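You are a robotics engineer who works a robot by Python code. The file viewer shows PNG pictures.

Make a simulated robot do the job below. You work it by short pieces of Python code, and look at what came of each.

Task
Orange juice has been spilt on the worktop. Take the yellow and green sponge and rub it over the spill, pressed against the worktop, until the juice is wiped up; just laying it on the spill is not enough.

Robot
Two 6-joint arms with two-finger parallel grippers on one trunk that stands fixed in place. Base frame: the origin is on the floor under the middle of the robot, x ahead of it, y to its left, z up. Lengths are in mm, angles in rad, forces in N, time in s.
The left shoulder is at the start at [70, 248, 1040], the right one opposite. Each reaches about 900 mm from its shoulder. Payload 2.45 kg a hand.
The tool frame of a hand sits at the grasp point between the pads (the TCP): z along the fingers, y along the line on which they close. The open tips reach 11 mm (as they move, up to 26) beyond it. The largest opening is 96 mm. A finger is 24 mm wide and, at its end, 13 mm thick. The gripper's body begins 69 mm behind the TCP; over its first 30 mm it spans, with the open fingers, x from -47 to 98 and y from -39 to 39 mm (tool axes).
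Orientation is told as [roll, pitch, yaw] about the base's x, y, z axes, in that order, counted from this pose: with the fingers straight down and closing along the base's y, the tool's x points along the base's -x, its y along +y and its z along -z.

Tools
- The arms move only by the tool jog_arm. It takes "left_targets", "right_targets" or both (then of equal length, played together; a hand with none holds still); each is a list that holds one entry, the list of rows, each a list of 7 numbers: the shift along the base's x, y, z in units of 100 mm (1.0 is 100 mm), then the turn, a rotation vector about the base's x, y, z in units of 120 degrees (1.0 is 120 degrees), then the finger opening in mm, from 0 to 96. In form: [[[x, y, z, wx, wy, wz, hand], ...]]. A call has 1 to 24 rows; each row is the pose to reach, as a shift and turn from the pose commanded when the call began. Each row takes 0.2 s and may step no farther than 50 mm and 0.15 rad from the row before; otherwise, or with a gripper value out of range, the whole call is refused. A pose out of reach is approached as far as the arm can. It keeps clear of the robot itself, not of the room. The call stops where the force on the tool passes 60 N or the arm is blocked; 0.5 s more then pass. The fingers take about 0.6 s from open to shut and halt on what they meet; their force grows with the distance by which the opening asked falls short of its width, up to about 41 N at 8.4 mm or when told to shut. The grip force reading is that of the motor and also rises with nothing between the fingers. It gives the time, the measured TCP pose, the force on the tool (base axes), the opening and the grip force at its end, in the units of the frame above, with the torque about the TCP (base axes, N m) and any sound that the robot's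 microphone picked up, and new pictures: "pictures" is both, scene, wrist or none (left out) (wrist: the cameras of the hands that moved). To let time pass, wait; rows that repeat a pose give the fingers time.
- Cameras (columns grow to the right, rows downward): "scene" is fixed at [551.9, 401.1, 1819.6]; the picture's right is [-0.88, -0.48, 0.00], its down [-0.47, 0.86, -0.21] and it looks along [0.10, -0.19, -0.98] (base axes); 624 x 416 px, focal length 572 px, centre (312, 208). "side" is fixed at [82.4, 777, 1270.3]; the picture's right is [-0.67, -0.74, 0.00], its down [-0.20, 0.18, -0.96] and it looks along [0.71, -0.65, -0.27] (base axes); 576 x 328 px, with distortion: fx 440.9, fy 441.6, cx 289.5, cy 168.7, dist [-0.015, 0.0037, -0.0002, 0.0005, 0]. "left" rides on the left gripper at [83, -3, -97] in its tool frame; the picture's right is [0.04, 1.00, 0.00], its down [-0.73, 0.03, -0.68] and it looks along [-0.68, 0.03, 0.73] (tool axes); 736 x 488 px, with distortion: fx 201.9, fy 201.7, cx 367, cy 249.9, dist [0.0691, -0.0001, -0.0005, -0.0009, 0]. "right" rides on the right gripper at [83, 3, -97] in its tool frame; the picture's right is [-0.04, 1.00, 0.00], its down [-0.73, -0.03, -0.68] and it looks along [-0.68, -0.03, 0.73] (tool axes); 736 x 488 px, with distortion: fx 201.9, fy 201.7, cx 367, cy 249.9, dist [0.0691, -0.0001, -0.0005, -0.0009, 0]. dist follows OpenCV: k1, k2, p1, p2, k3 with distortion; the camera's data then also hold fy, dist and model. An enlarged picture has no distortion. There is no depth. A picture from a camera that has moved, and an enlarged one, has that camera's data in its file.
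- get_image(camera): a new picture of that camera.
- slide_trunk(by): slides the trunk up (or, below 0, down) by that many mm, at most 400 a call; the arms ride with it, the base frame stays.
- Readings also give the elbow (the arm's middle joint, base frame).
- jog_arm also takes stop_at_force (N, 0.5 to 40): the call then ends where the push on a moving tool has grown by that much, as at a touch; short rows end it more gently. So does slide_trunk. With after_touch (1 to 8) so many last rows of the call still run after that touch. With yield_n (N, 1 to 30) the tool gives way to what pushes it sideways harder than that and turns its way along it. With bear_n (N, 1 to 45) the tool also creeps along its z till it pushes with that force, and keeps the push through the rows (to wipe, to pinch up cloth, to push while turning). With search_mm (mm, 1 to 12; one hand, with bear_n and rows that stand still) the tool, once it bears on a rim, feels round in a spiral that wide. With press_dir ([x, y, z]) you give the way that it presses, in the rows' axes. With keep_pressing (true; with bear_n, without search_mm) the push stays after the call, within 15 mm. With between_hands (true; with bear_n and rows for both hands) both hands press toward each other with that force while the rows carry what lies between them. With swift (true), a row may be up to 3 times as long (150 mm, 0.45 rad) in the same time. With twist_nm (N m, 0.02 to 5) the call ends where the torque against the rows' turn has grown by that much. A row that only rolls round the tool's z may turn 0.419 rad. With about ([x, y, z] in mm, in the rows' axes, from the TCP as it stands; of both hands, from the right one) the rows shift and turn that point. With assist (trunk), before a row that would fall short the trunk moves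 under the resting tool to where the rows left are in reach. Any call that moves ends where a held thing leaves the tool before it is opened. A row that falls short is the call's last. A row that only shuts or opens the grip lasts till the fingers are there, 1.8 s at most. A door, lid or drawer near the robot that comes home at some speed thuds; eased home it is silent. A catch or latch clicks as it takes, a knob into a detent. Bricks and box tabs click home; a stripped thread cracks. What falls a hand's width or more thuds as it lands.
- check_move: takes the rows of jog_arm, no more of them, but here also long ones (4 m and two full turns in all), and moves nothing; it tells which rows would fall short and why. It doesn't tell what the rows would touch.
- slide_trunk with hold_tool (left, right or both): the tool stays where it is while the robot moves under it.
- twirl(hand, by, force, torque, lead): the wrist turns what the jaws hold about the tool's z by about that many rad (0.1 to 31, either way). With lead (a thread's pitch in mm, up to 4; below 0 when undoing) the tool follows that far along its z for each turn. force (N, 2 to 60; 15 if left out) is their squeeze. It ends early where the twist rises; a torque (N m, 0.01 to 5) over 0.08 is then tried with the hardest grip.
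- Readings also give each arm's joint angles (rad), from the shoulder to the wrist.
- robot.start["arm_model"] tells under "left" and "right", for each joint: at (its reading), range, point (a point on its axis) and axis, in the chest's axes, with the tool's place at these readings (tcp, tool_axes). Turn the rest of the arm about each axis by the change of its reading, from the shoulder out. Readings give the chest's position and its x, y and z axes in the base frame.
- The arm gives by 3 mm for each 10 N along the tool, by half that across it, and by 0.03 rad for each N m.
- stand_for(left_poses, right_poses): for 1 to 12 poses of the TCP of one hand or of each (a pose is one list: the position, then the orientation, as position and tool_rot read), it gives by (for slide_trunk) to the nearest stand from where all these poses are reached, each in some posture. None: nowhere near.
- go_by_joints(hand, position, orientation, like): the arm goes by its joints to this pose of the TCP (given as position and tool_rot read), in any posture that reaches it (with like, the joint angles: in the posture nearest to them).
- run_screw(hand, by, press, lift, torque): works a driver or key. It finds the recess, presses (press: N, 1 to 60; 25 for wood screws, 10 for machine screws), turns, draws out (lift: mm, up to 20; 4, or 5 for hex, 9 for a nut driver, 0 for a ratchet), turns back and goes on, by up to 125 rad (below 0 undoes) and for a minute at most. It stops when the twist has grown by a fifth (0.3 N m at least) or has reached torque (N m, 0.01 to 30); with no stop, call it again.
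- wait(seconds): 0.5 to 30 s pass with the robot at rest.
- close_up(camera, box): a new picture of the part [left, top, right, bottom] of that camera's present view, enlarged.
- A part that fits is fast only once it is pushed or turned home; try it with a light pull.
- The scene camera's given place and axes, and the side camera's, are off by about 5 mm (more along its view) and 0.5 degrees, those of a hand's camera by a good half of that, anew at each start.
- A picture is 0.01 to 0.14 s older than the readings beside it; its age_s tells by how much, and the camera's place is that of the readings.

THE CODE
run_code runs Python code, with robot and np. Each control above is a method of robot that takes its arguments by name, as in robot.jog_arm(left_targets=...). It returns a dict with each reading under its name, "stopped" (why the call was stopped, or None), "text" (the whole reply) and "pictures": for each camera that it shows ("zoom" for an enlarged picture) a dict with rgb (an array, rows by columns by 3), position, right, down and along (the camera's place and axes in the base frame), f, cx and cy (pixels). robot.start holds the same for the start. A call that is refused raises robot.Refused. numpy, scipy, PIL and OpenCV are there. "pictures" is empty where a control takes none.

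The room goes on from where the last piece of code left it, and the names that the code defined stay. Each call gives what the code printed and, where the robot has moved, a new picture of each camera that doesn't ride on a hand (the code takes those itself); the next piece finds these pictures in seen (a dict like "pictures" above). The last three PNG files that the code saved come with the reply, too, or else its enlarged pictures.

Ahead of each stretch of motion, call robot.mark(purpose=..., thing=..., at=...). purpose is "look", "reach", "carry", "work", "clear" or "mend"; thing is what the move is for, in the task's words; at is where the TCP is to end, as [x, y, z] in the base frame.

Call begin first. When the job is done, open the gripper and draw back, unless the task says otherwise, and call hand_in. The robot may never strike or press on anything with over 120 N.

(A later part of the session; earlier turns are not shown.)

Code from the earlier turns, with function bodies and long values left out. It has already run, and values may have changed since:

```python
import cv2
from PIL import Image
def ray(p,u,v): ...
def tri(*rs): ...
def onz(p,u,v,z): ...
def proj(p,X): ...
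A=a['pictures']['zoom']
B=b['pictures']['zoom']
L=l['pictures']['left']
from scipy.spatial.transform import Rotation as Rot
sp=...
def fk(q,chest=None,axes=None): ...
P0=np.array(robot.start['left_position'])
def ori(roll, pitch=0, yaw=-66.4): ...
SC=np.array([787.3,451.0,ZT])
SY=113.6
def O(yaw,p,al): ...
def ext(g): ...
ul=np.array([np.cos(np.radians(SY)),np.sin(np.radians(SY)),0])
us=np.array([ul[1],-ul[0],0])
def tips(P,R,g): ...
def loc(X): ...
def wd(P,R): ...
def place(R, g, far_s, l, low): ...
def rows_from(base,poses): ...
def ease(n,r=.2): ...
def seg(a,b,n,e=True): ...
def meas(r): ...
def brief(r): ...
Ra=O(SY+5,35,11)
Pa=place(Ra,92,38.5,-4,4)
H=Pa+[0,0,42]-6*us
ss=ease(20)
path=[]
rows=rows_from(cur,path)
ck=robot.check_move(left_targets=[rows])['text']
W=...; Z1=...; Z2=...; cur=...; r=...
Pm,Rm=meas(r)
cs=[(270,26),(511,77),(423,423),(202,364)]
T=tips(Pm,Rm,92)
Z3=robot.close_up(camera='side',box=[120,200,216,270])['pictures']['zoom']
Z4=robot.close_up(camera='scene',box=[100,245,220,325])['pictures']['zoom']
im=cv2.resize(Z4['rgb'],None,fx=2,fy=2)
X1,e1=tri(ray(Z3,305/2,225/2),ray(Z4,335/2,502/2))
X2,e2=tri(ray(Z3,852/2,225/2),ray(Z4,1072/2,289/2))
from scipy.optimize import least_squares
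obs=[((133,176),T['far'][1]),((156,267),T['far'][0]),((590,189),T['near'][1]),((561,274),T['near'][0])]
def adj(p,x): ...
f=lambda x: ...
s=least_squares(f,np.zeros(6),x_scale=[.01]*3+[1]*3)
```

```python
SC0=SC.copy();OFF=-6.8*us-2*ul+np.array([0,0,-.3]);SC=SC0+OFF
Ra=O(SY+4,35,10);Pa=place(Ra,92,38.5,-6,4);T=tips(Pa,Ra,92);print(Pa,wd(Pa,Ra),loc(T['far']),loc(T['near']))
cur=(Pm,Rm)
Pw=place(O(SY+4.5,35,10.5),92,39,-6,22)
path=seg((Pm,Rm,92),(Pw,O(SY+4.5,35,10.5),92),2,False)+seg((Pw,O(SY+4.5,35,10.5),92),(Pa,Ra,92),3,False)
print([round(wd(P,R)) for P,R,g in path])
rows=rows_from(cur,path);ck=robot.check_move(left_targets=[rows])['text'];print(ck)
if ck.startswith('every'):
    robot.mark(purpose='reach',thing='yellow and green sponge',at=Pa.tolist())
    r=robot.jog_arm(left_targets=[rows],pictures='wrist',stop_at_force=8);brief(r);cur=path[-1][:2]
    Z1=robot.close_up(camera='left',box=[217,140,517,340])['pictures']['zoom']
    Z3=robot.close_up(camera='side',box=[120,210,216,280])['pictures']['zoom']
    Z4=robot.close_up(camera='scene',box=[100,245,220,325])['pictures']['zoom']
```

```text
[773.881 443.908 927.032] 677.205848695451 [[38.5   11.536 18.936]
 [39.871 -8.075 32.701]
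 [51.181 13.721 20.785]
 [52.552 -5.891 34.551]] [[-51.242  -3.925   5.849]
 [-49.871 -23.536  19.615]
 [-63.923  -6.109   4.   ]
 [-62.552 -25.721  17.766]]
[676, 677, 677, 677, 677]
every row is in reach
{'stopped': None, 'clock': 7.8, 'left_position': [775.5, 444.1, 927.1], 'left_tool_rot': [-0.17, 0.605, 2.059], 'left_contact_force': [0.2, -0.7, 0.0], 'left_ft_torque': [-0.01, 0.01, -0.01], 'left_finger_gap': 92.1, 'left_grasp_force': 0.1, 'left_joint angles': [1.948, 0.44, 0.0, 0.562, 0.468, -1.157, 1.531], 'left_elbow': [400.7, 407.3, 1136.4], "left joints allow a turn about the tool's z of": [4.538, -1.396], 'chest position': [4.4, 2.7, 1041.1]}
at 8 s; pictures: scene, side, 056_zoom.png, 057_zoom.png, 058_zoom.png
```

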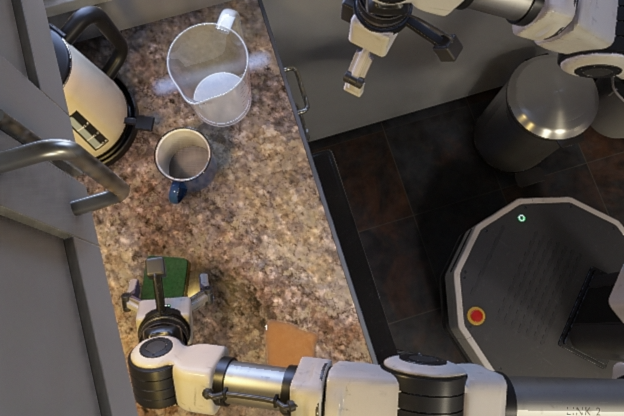

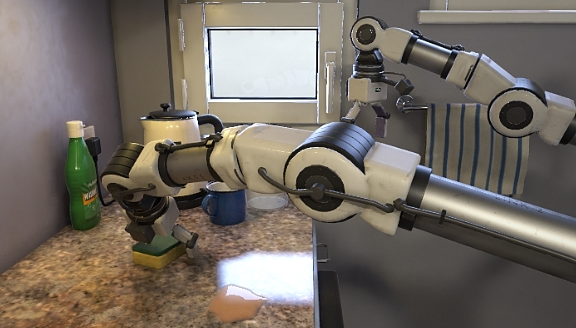

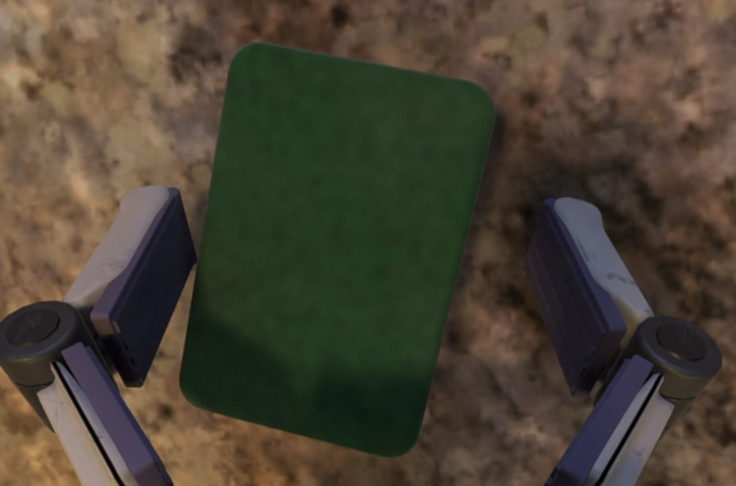

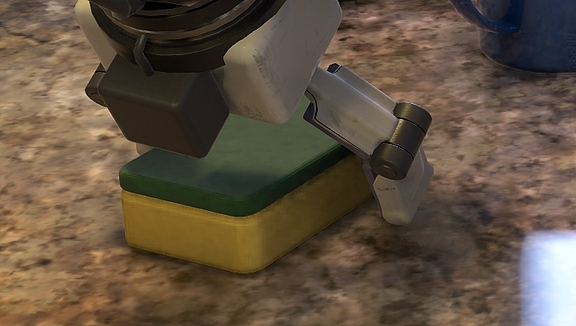

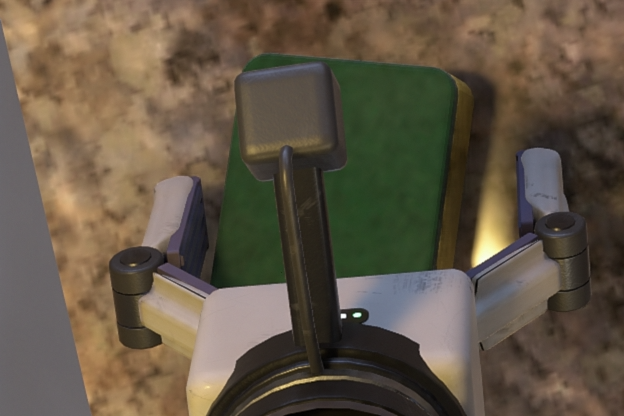

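```python
cur=meas(r)
keys=[(4,8.3,91,34.5,-11,4),(4.5,6.4,89,28,-11,4.5),(5,4.6,86,21,-10,5),(5.5,2.9,82,14,-9,6),(6,1.3,78,7.5,-8,7.5),(6,0,73,2,-7,8.5)]
path=[]
for dy,al,g,fs,l_,low in keys:
    R=O(SY+dy,35,al);path.append((place(R,g,fs,l_,low),R,g))
Rg=O(SY+6,35,0);Pg=path[-1][0]+[0,0,.8]-1*us
path+=[(Pg,Rg,68),(Pg,Rg,50),(Pg,Rg,50)]
print([round(wd(P,R)) for P,R,g in path],[loc(P).round(1) for P,R,g in path],loc(tips(Pg,Rg,63)['near']))
rows=rows_from(cur,path);ck=robot.check_move(left_targets=[rows])['text'];print(ck)
if ck.startswith('every'):
    robot.mark(purpose='reach',thing='yellow and green sponge',at=Pg.tolist())
    r=robot.jog_arm(left_targets=[rows],pictures='wrist');brief(r);cur=path[-1][:2]
    Z1=robot.close_up(camera='left',box=[217,140,517,340])['pictures']['zoom']
    Z3=robot.close_up(camera='side',box=[125,210,221,280])['pictures']['zoom']
    Z4=robot.close_up(camera='scene',box=[120,245,240,325])['pictures']['zoom']
```

```text
[680, 680, 680, 680, 681, 683, 682, 682, 682] [array([-11.8,  -3.9,  28.2]), array([-17.2,  -3.4,  27.6]), array([-22.6,  -1.8,  27.4]), array([-27.4,  -0. ,  28.1]), array([-31.6,   1.7,  29.3]), array([-34.4,   3.4,  30.4]), array([-35.4,   3.4,  31.2]), array([-35.4,   3.4,  31.2]), array([-35.4,   3.4,  31.2])] [[-66.484  -1.878   7.345]
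 [-64.429 -21.43   21.111]
 [-79.413  -3.237   7.345]
 [-77.358 -22.789  21.111]]
every row is in reach
{'stopped': None, 'clock': 10.2, 'left_position': [747.1, 434.5, 929.3], 'left_tool_rot': [-0.008, 0.619, 2.082], 'left_contact_force': [0.7, 0.2, 3.3], 'left_mean force': [-0.29, 0.23, 2.74], 'left_ft_torque': [0.02, 0.01, 0.02], 'left_finger_gap': 52.0, 'left_grasp_force': 6.1, 'left_joint angles': [1.939, 0.452, 0.0, 0.531, 0.469, -1.332, 1.55], 'left_elbow': [398.0, 413.9, 1134.0], "left joints allow a turn about the tool's z of": [4.538, -1.396], 'chest position': [4.2, 2.5, 1041.2]}
at 10 s; pictures: scene, side, 062_zoom.png, 063_zoom.png, 064_zoom.png
```

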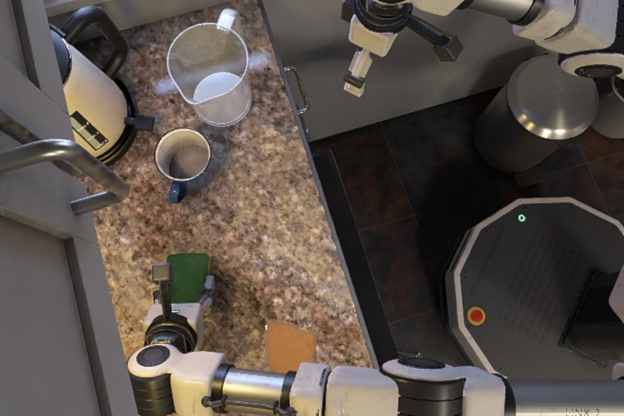

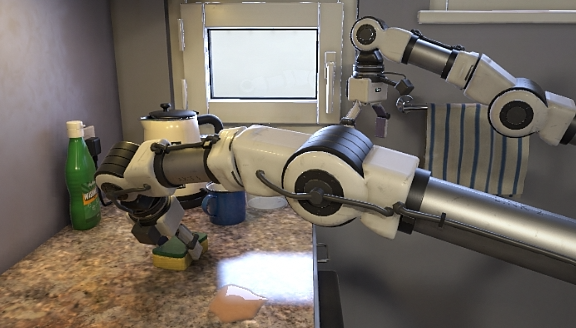

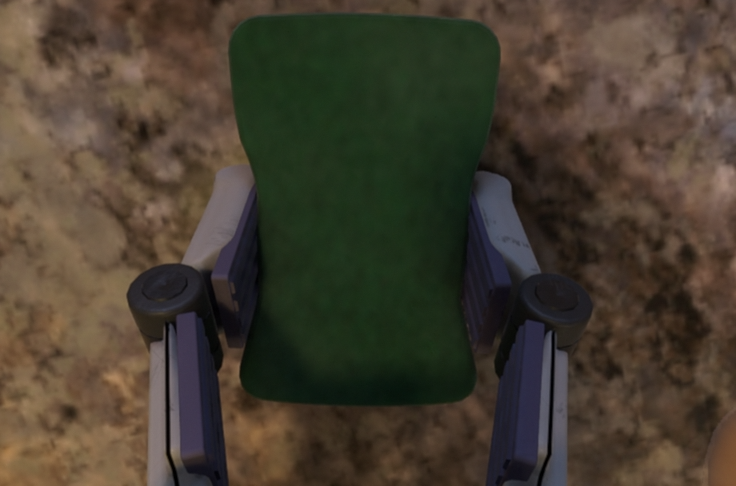

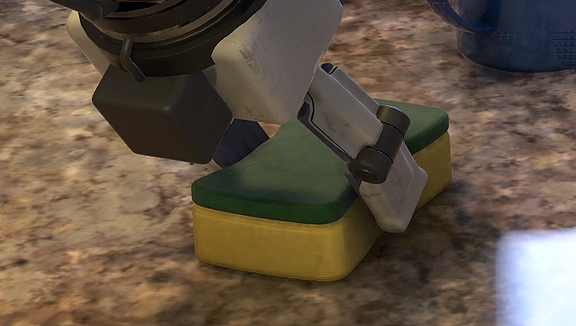

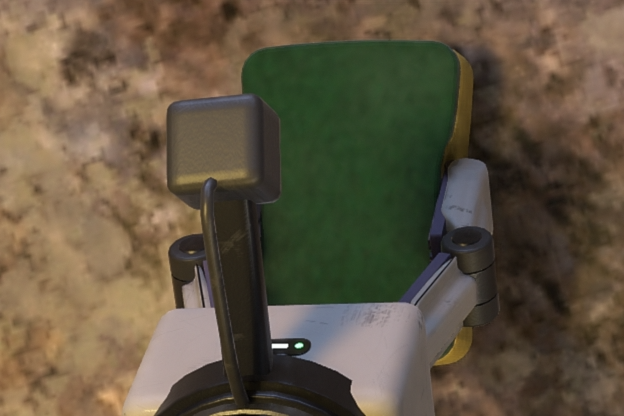

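```python
Pg_m,Rg_m=meas(r);cur=(Pg_m,Rg)
ul2=np.array([np.cos(np.radians(SY+6)),np.sin(np.radians(SY+6)),0]);us2=np.array([ul2[1],-ul2[0],0])
X=np.array([onz(adj(Z1,s.x),u,v,927.5) for u,v in [(226,12),(503,19),(476,403),(240,401)]]);print('sponge rel TCP',(X-Pg_m)@np.array([us2,ul2]).T)
dS=X.mean(0)-Pg_m;dS[2]=0;print(dS)
SP=sp.mean(0)+OFF;q=(sp+OFF-SP)@np.array([us2,ul2]).T;print(q.min(0),q.max(0))
SP=SP+(q.min(0)+q.max(0))/2@np.array([us2,ul2])
def WP(s_,l_,z): 
    P=SP+s_*us2+l_*ul2-dS;P[2]=z;return P
zc=Pg_m[2]+3.5
E=WP(50,-20,zc+2)
path=[(Pg_m+[0,0,2],Rg,38)]
n=9;ss=ease(n,.3)
hs=[14,24,28,28,28,26,21,12,5.5]
for s_,h in zip(ss,hs):
    P=Pg_m+(E-Pg_m)*s_;P[2]=Pg_m[2]+h;path.append((P,Rg,38))
print([round(wd(P,R)) for P,R,g in path],E)
rows=rows_from(cur,path);ck=robot.check_move(left_targets=[rows])['text'];print(ck)
if ck.startswith('every'):
    robot.mark(purpose='carry',thing='yellow and green sponge',at=E.tolist())
    r=robot.jog_arm(left_targets=[rows],pictures='wrist');brief(r);cur=path[-1][:2]
    Z1=robot.close_up(camera='left',box=[187,120,577,380])['pictures']['zoom']
    Z3=robot.close_up(camera='side',box=[165,245,285,328])['pictures']['zoom']
```

```text
sponge rel TCP [[ 34.981 -60.146]
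 [-30.949 -61.036]
 [-30.216  35.078]
 [ 31.794  36.052]]
[  7.4   -10.187   0.   ]
[-42.953 -47.217] [40.172 51.445]
[681, 677, 666, 650, 634, 618, 602, 586, 574, 569] [606.322 454.685 934.8  ]
every row is in reach
{'stopped': None, 'clock': 12.6, 'left_position': [606.2, 456.1, 933.7], 'left_tool_rot': [-0.006, 0.616, 2.085], 'left_contact_force': [0.6, -0.5, 1.7], 'left_ft_torque': [0.01, -0.02, 0.02], 'left_finger_gap': 40.2, 'left_grasp_force': 7.9, 'left_joint angles': [2.485, 0.737, 0.0, 1.4, 0.068, -0.923, 1.536], 'left_elbow': [263.8, 498.4, 1240.5], "left joints allow a turn about the tool's z of": [4.538, -1.396], 'chest position': [3.6, 1.9, 1039.8]}
at 13 s; pictures: scene, side, 068_zoom.png, 069_zoom.png
```

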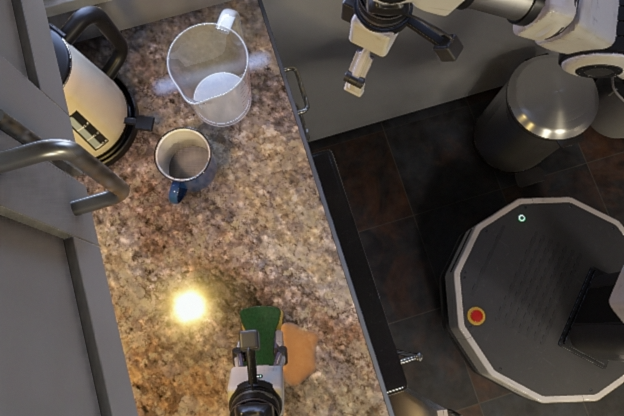

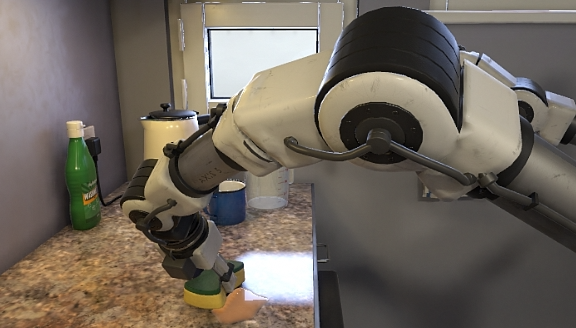

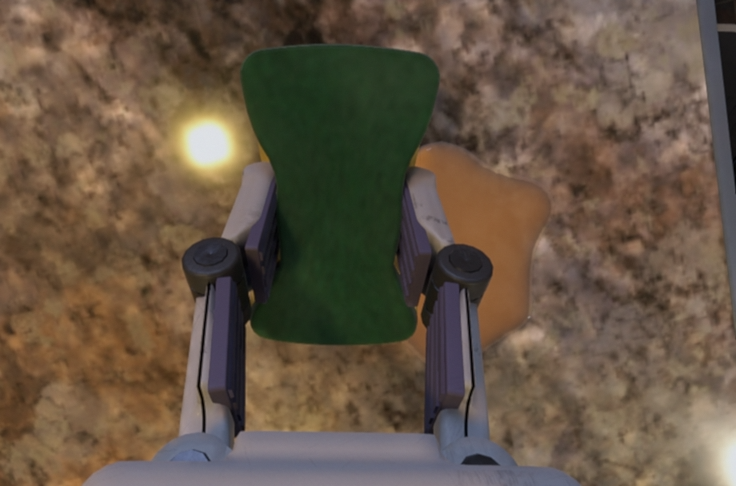

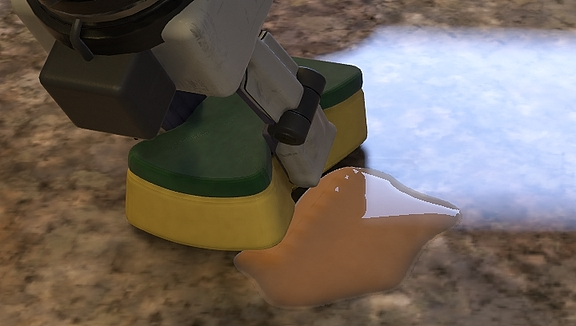

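```python
def stroke(a,b,n):
    a=np.array(a,float);b=np.array(b,float);t=(np.arange(n)+1)/n;e=(1-np.cos(np.pi*t))/2*.6+.4*t
    return [np.array([a[0]+(b[0]-a[0])*u,a[1]+(b[1]-a[1])*v]) for u,v in zip(e,t)]
def rub(start,pts,F=5,g=38):
    rows=[[*(((p[0]-start[0])*us2+(p[1]-start[1])*ul2)/100),0,0,0,g] for p in pts]
    robot.mark(purpose='work',thing='orange juice spill',at=WP(*pts[-1],930).tolist())
    r=robot.jog_arm(left_targets=[rows],bear_n=F,press_dir=[0,0,-1],keep_pressing=True,pictures='wrist');return r
pts=[(50,-20)]*3+stroke((50,-20),(-40,-20),8)+stroke((-40,-20),(45,-5),8)
r=rub((50,-20),pts);print(r['text'])
Z1=robot.close_up(camera='left',box=[187,120,577,380])['pictures']['zoom']
Z3=robot.close_up(camera='side',box=[165,245,285,328])['pictures']['zoom']
Z4=robot.close_up(camera='scene',box=[215,295,360,400])['pictures']['zoom']
```

```text
clock: 16.9
left_position: [593.3, 465.9, 930.3]
left_tool_rot: [0.005, 0.615, 2.089]
left_contact_force: [-1.8, -0.7, 4.5]
left_still pressing with: 5
left_ft_torque: [-0.02, 0.07, -0.01]
left_finger_gap: 40.2
left_grasp_force: 8.9
left_joint angles: [2.508, 0.782, 0.0, 1.419, 0.014, -0.927, 1.55]
left_elbow: [255.8, 511.9, 1236.4]
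right_position: [651.1, 27.5, 1087.8]
right_tool_rot: [-0.001, 0.002, -0.002]
right_contact_force: [0.0, 0.3, -0.8]
right_ft_torque: [-0.01, -0.01, -0.03]
right_finger_gap: 96.0
right_grasp_force: 0.1
right_joint angles: [2.026, -0.41, 0.0, 0.072, 0.187, -1.913, 0.438]
right_elbow: [392.5, -99.0, 1163.8]
left joints allow a turn about the tool's z of: [4.538, -1.396]
trunk travel left (down, up): [-524.0, 316.0]
chest position: [3.2, 1.6, 1039.7]
chest axes: [[1.0, 0.0, -0.0036], [0.0, 1.0, -0.0019], [0.0036, 0.0019, 1.0]]
at 17 s; pictures: scene, side, 072_zoom.png, 073_zoom.png, 074_zoom.png
```

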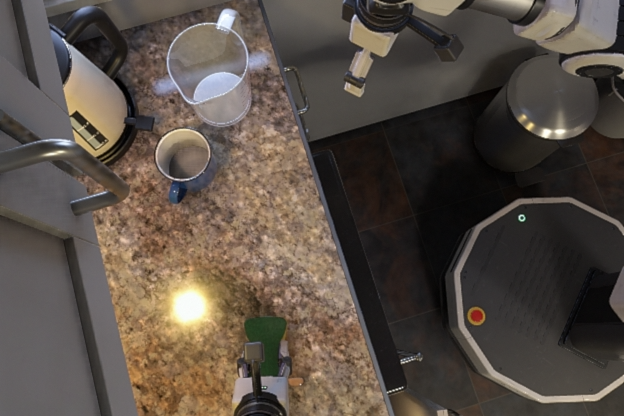

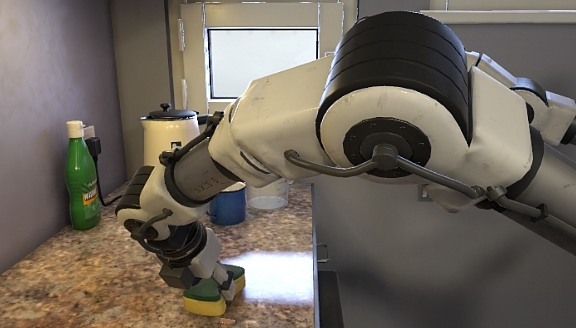

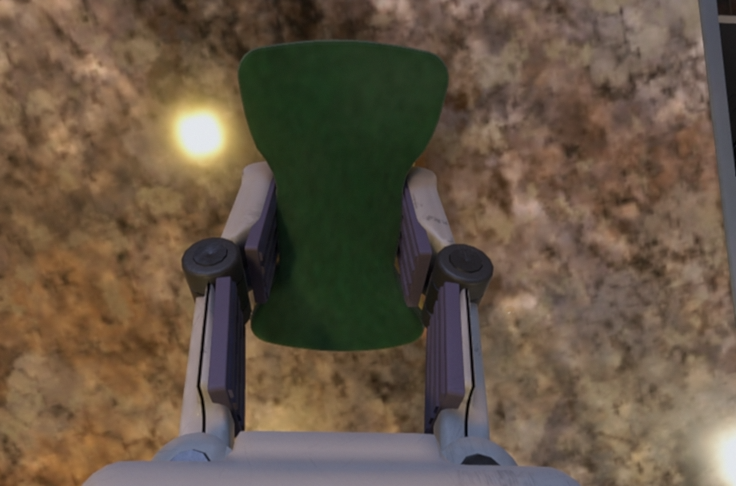

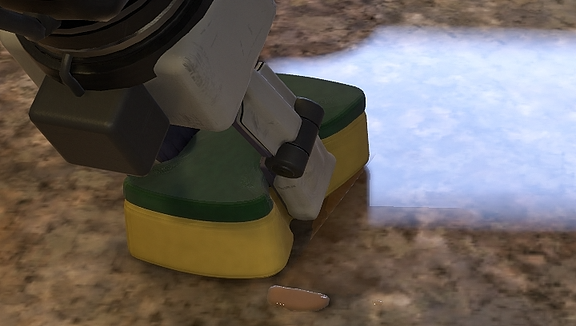

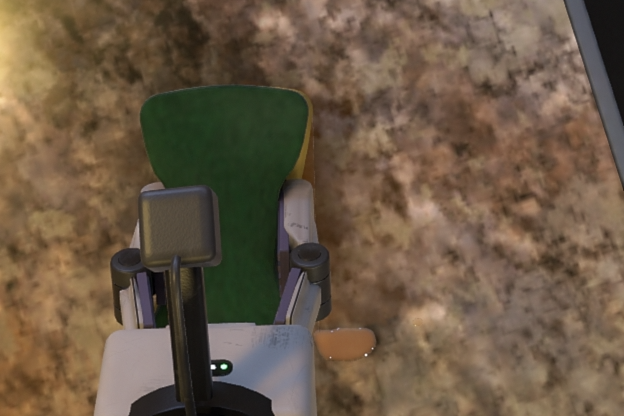

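```python
pts=[(43,4),(36,14),(24,21),(8,24),(-9,24),(-25,24),(-36,24),(-41,24)]+stroke((-41,24),(48,18),8)+stroke((48,18),(-45,-14),8)
r=rub((45,-5),pts);brief(r)
Z1=robot.close_up(camera='left',box=[127,120,577,420])['pictures']['zoom']
Z3=robot.close_up(camera='side',box=[175,245,295,328])['pictures']['zoom']
Z4=robot.close_up(camera='scene',box=[215,295,360,400])['pictures']['zoom']
```

```text
{'stopped': None, 'clock': 22.2, 'left_position': [521.4, 414.2, 930.8], 'left_tool_rot': [-0.007, 0.616, 2.087], 'left_contact_force': [0.9, 1.5, 4.7], 'left_still pressing with': 5, 'left_ft_torque': [0.0, -0.05, 0.04], 'left_finger_gap': 40.2, 'left_grasp_force': 9.6, 'left_joint angles': [2.784, 0.942, 0.0, 1.819, -0.372, -0.742, 1.89], 'left_elbow': [176.2, 552.1, 1235.4], "left joints allow a turn about the tool's z of": [4.887, -1.047], 'chest position': [3.2, 1.9, 1039.8]}
at 22 s; pictures: scene, side, 077_zoom.png, 078_zoom.png, 079_zoom.png
```

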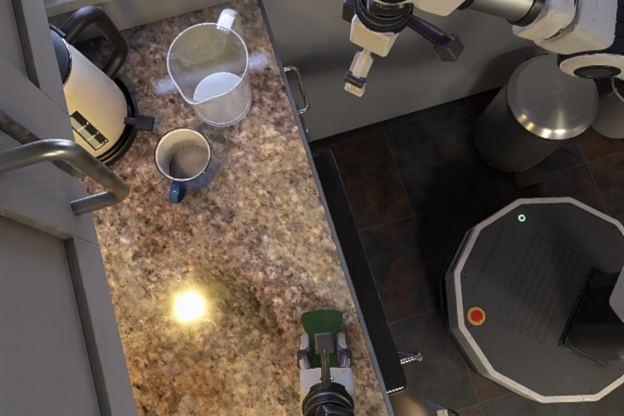

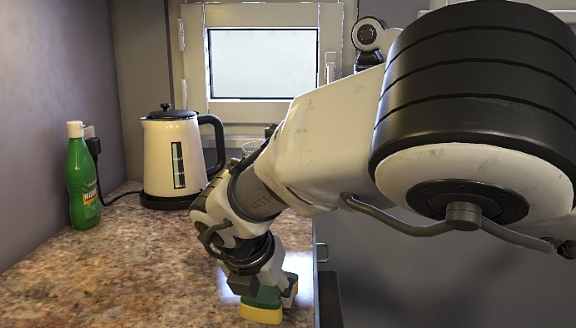

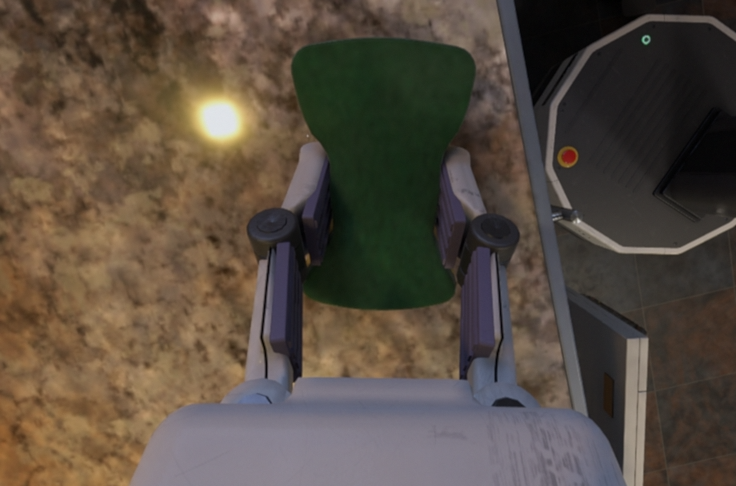

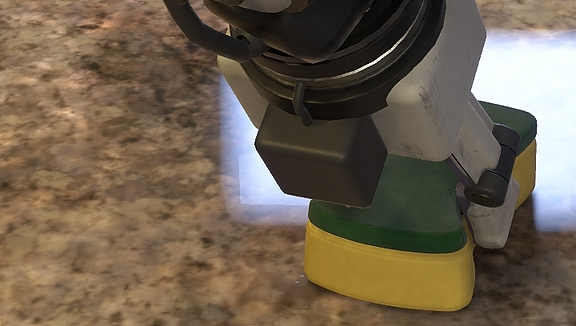

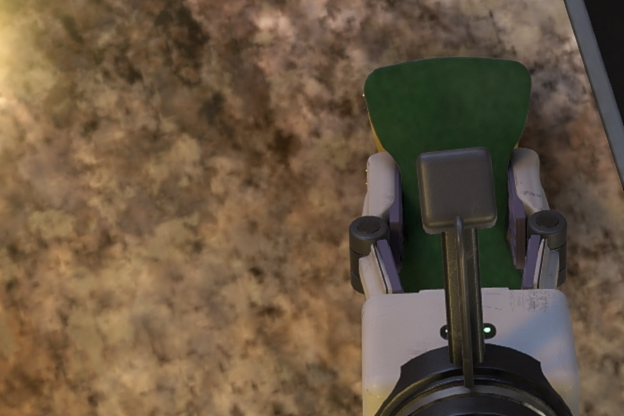

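```python
pts=stroke((-45,-14),(90,-6),10)
r=rub((-45,-14),pts);brief(r)
Z1=robot.close_up(camera='left',box=[340,140,640,340])['pictures']['zoom']
Z3=robot.close_up(camera='side',box=[190,250,320,328])['pictures']['zoom']
Z4=robot.close_up(camera='scene',box=[230,300,360,400])['pictures']['zoom']
```

```text
{'stopped': None, 'clock': 24.7, 'left_position': [632.0, 486.8, 929.2], 'left_tool_rot': [0.003, 0.613, 2.088], 'left_contact_force': [-1.6, -0.8, 5.4], 'left_still pressing with': 5, 'left_ft_torque': [-0.09, 0.03, 0.0], 'left_finger_gap': 40.2, 'left_grasp_force': 9.2, 'left_joint angles': [2.346, 0.707, 0.0, 1.171, 0.164, -1.063, 1.463], 'left_elbow': [297.2, 493.6, 1218.9], "left joints allow a turn about the tool's z of": [4.363, -1.571], 'chest position': [4.0, 2.2, 1039.9]}
at 25 s; pictures: scene, side, 082_zoom.png, 083_zoom.png, 084_zoom.png
```

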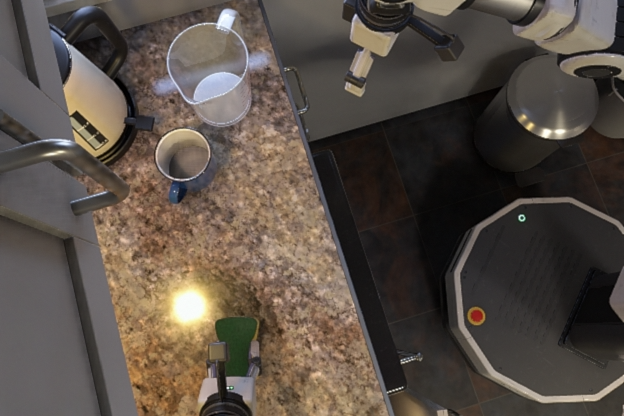

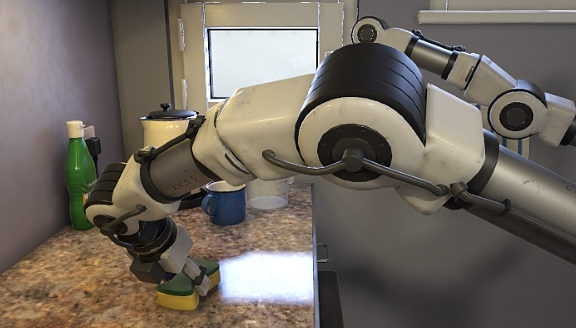

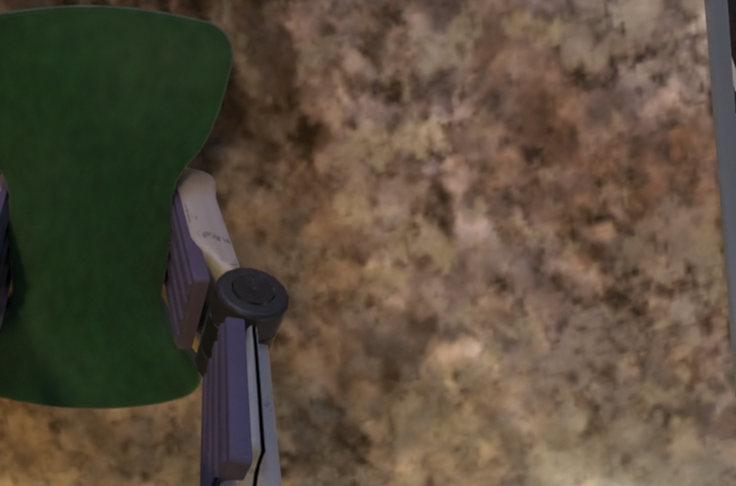

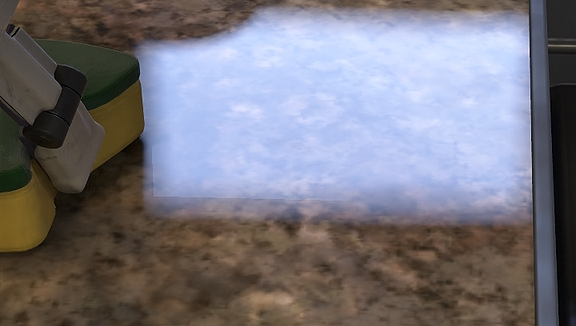

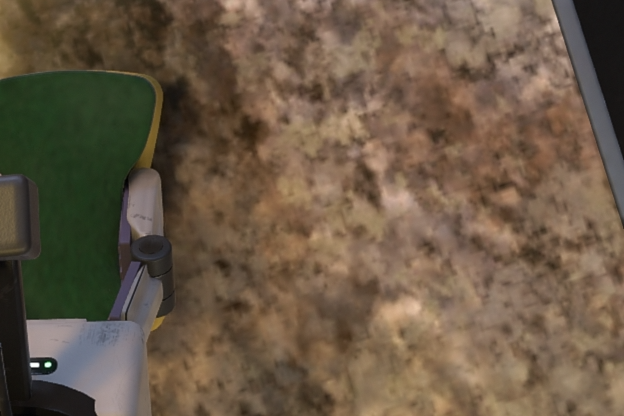

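```python
Pn,Rn=meas(r);cur=(Pn,Rg)
Rp=O(SY+12,35,0);Pp=SC-25*us+10*ul;Pp[2]=932.5
ss=ease(9,.3);hs=[943,952,956,956,955,951,945,938,932.5];ss=np.r_[0.02,ss[:-2]/ss[-3]*.99,1]
path=[]
for s_,h in zip(ss,hs):
    P=Pn+(Pp-Pn)*s_;P[2]=h;path.append((P,O(SY+6+6*s_,35,0),38))
print([round(wd(P,R)) for P,R,g in path],Pp,ss)
rows=rows_from(cur,path);ck=robot.check_move(left_targets=[rows])['text'];print(ck)
if ck.startswith('every'):
    robot.mark(purpose='carry',thing='yellow and green sponge',at=Pp.tolist())
    r=robot.jog_arm(left_targets=[rows],pictures='wrist');brief(r);cur=path[-1][:2]
    Image.fromarray(r['pictures']['left']['rgb']).save('w.png')
    Z3=robot.close_up(camera='side',box=[120,210,216,280])['pictures']['zoom'];Image.fromarray(Z3['rgb']).save('z3.png')
    Z4=robot.close_up(camera='side',box=[140,245,320,328])['pictures']['zoom'];Image.fromarray(Z4['rgb']).save('z4.png')
```

```text
[610, 613, 622, 633, 645, 656, 668, 681, 681] [754.957 445.6   932.5  ] [0.02  0.055 0.171 0.334 0.498 0.662 0.826 0.99  1.   ]
every row is in reach
{'stopped': None, 'clock': 27.0, 'left_position': [756.5, 444.7, 933.6], 'left_tool_rot': [-0.007, 0.616, 2.189], 'left_contact_force': [-1.6, 0.4, 3.1], 'left_ft_torque': [-0.02, 0.0, -0.01], 'left_finger_gap': 40.2, 'left_grasp_force': 9.0, 'left_joint angles': [1.937, 0.457, 0.0, 0.515, 0.466, -1.286, 1.639], 'left_elbow': [394.5, 413.2, 1132.3], "left joints allow a turn about the tool's z of": [4.538, -1.222], 'chest position': [3.8, 1.2, 1040.0]}
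at 27 s; pictures: scene, side, w.png, z3.png, z4.png
```

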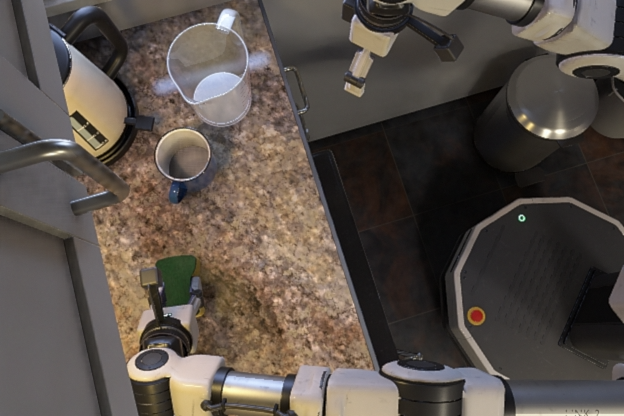

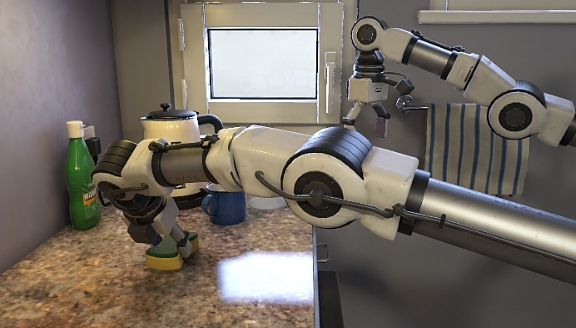

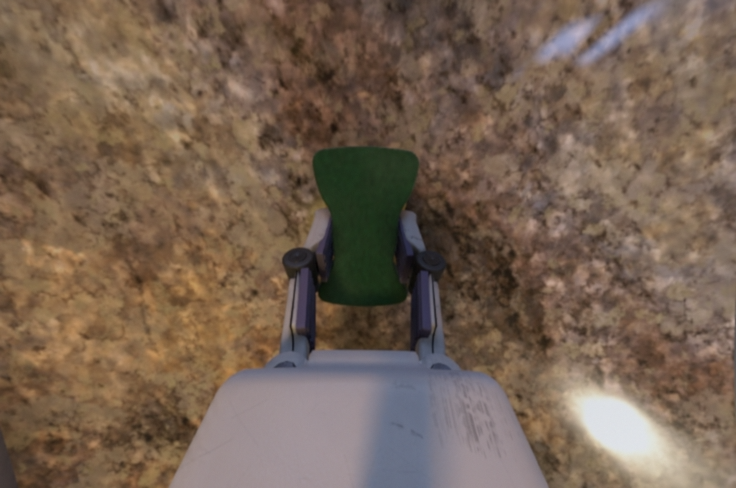

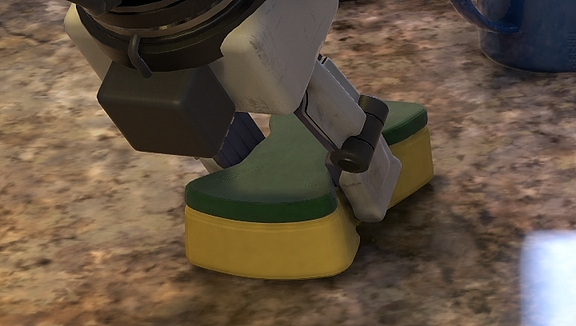

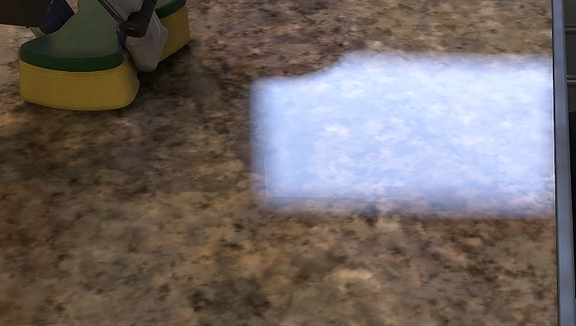

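```python
up=Rp.apply([0,0,1]);Pe=np.array([690,445,1070.])
path=[(Pp,Rp,92),(Pp+up*12,Rp,92),(Pp+up*36,Rp,92),(Pp+up*52+[-8,-4,18],Rp,92)]
Q=path[-1][0]
path+=[(Q+(Pe-Q)*t,Rp,92) for t in(.35,.68,.9,1)]
print([round(wd(P,R)) for P,R,g in path])
rows=rows_from(cur,path);ck=robot.check_move(left_targets=[rows])['text'];print(ck)
if ck.startswith('every'):
    robot.mark(purpose='clear',thing='yellow and green sponge',at=Pe.tolist())
    r=robot.jog_arm(left_targets=[rows],pictures='wrist');print(r['text']);cur=path[-1][:2]
    W=r['pictures']['left'];Image.fromarray(W['rgb']).save('w.png')
    u=proj(W,SP);print(u)
    Z1=robot.close_up(camera='left',box=[int(u[0]-130),int(u[1]-90),int(u[0]+140),int(u[1]+90)])['pictures']['zoom'];Image.fromarray(Z1['rgb']).save('z1.png')
    Z4=robot.close_up(camera='side',box=[125,215,320,328])['pictures']['zoom'];Image.fromarray(Z4['rgb']).save('z4.png')
    im=W['rgb'].astype(int);m=((im[...,1]>im[...,0]*1.25)&(im[...,1]>im[...,2]*1.25)).astype(np.uint8)
    n,lab,st,ce=cv2.connectedComponentsWithStats(m);e=proj(W,SC+[0,0,30]-22*us);k=lab[int(e[1]),int(e[0])]
    if k:
        pts=np.array([loc(onz(W,x,y,928))[:2] for y,x in zip(*np.nonzero(lab==k))],np.float32);print('sponge vs start',cv2.minAreaRect(pts))
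```

```text
[681, 681, 681, 676, 666, 658, 653, 652]
every row is in reach
clock: 30.3
left_position: [692.9, 446.9, 1067.1]
left_tool_rot: [-0.001, 0.617, 2.19]
left_contact_force: [-0.9, -0.1, -0.4]
left_ft_torque: [0.03, -0.02, -0.01]
left_finger_gap: 92.2
left_grasp_force: 0.1
left_joint angles: [2.353, 0.506, 0.0, 0.848, 0.262, -1.295, 1.735]
left_elbow: [326.3, 428.6, 1250.3]
right_position: [651.4, 27.6, 1087.8]
right_tool_rot: [-0.001, 0.002, -0.002]
right_contact_force: [0.4, -1.0, -0.7]
right_ft_torque: [-0.01, 0.0, -0.02]
right_finger_gap: 96.0
right_grasp_force: 0.0
right_joint angles: [2.016, -0.41, 0.0, 0.047, 0.183, -1.927, 0.442]
right_elbow: [394.3, -101.5, 1162.0]
left joints allow a turn about the tool's z of: [4.712, -1.222]
trunk travel left (down, up): [-524.0, 316.0]
chest position: [4.3, 1.4, 1039.9]
chest axes: [[1.0, 0.0, -0.0047], [0.0, 1.0, -0.0021], [0.0047, 0.0021, 1.0]]
[438.116 279.03 ]
sponge vs start ((-20.11907958984375, 5.23895263671875), (61.96293640136719, 92.50614929199219), 12.918989181518555)
at 30 s; pictures: scene, side, w.png, z1.png, z4.png
```

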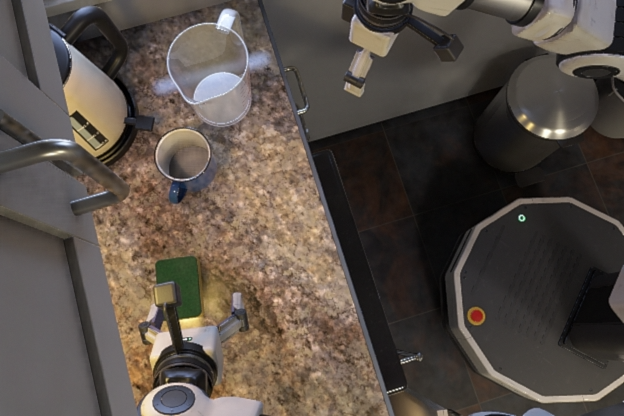

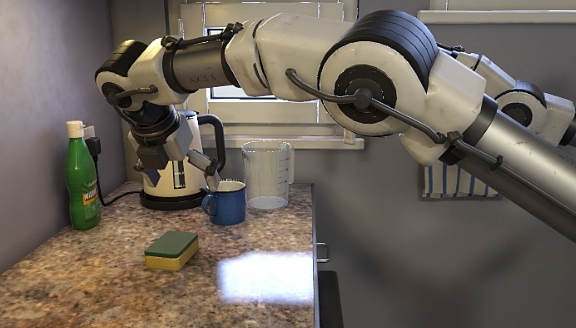

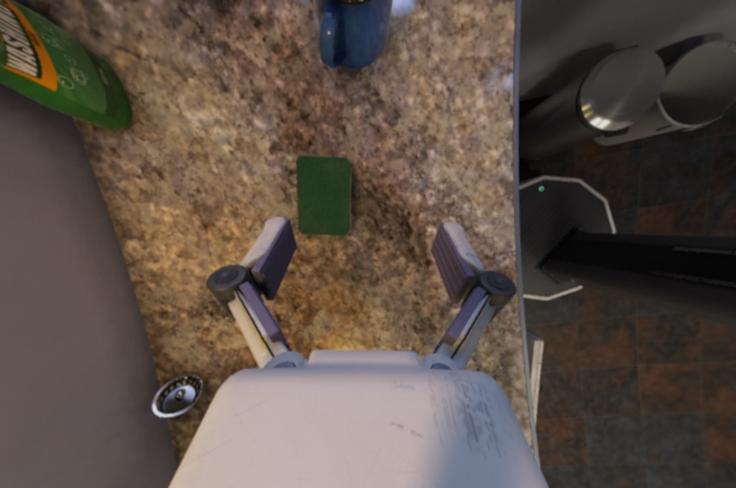

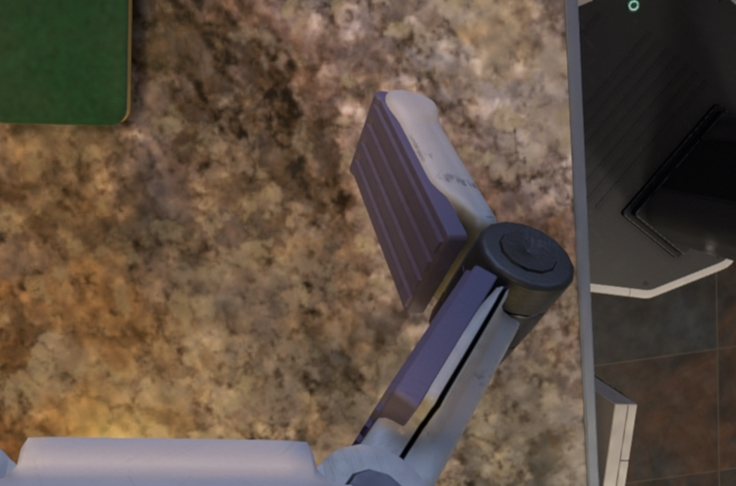

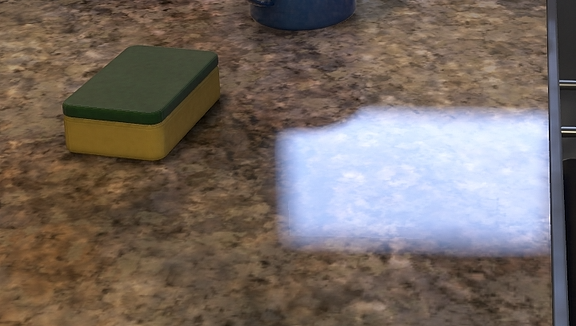

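Request:
hand_in()

```text
Handed in.
```

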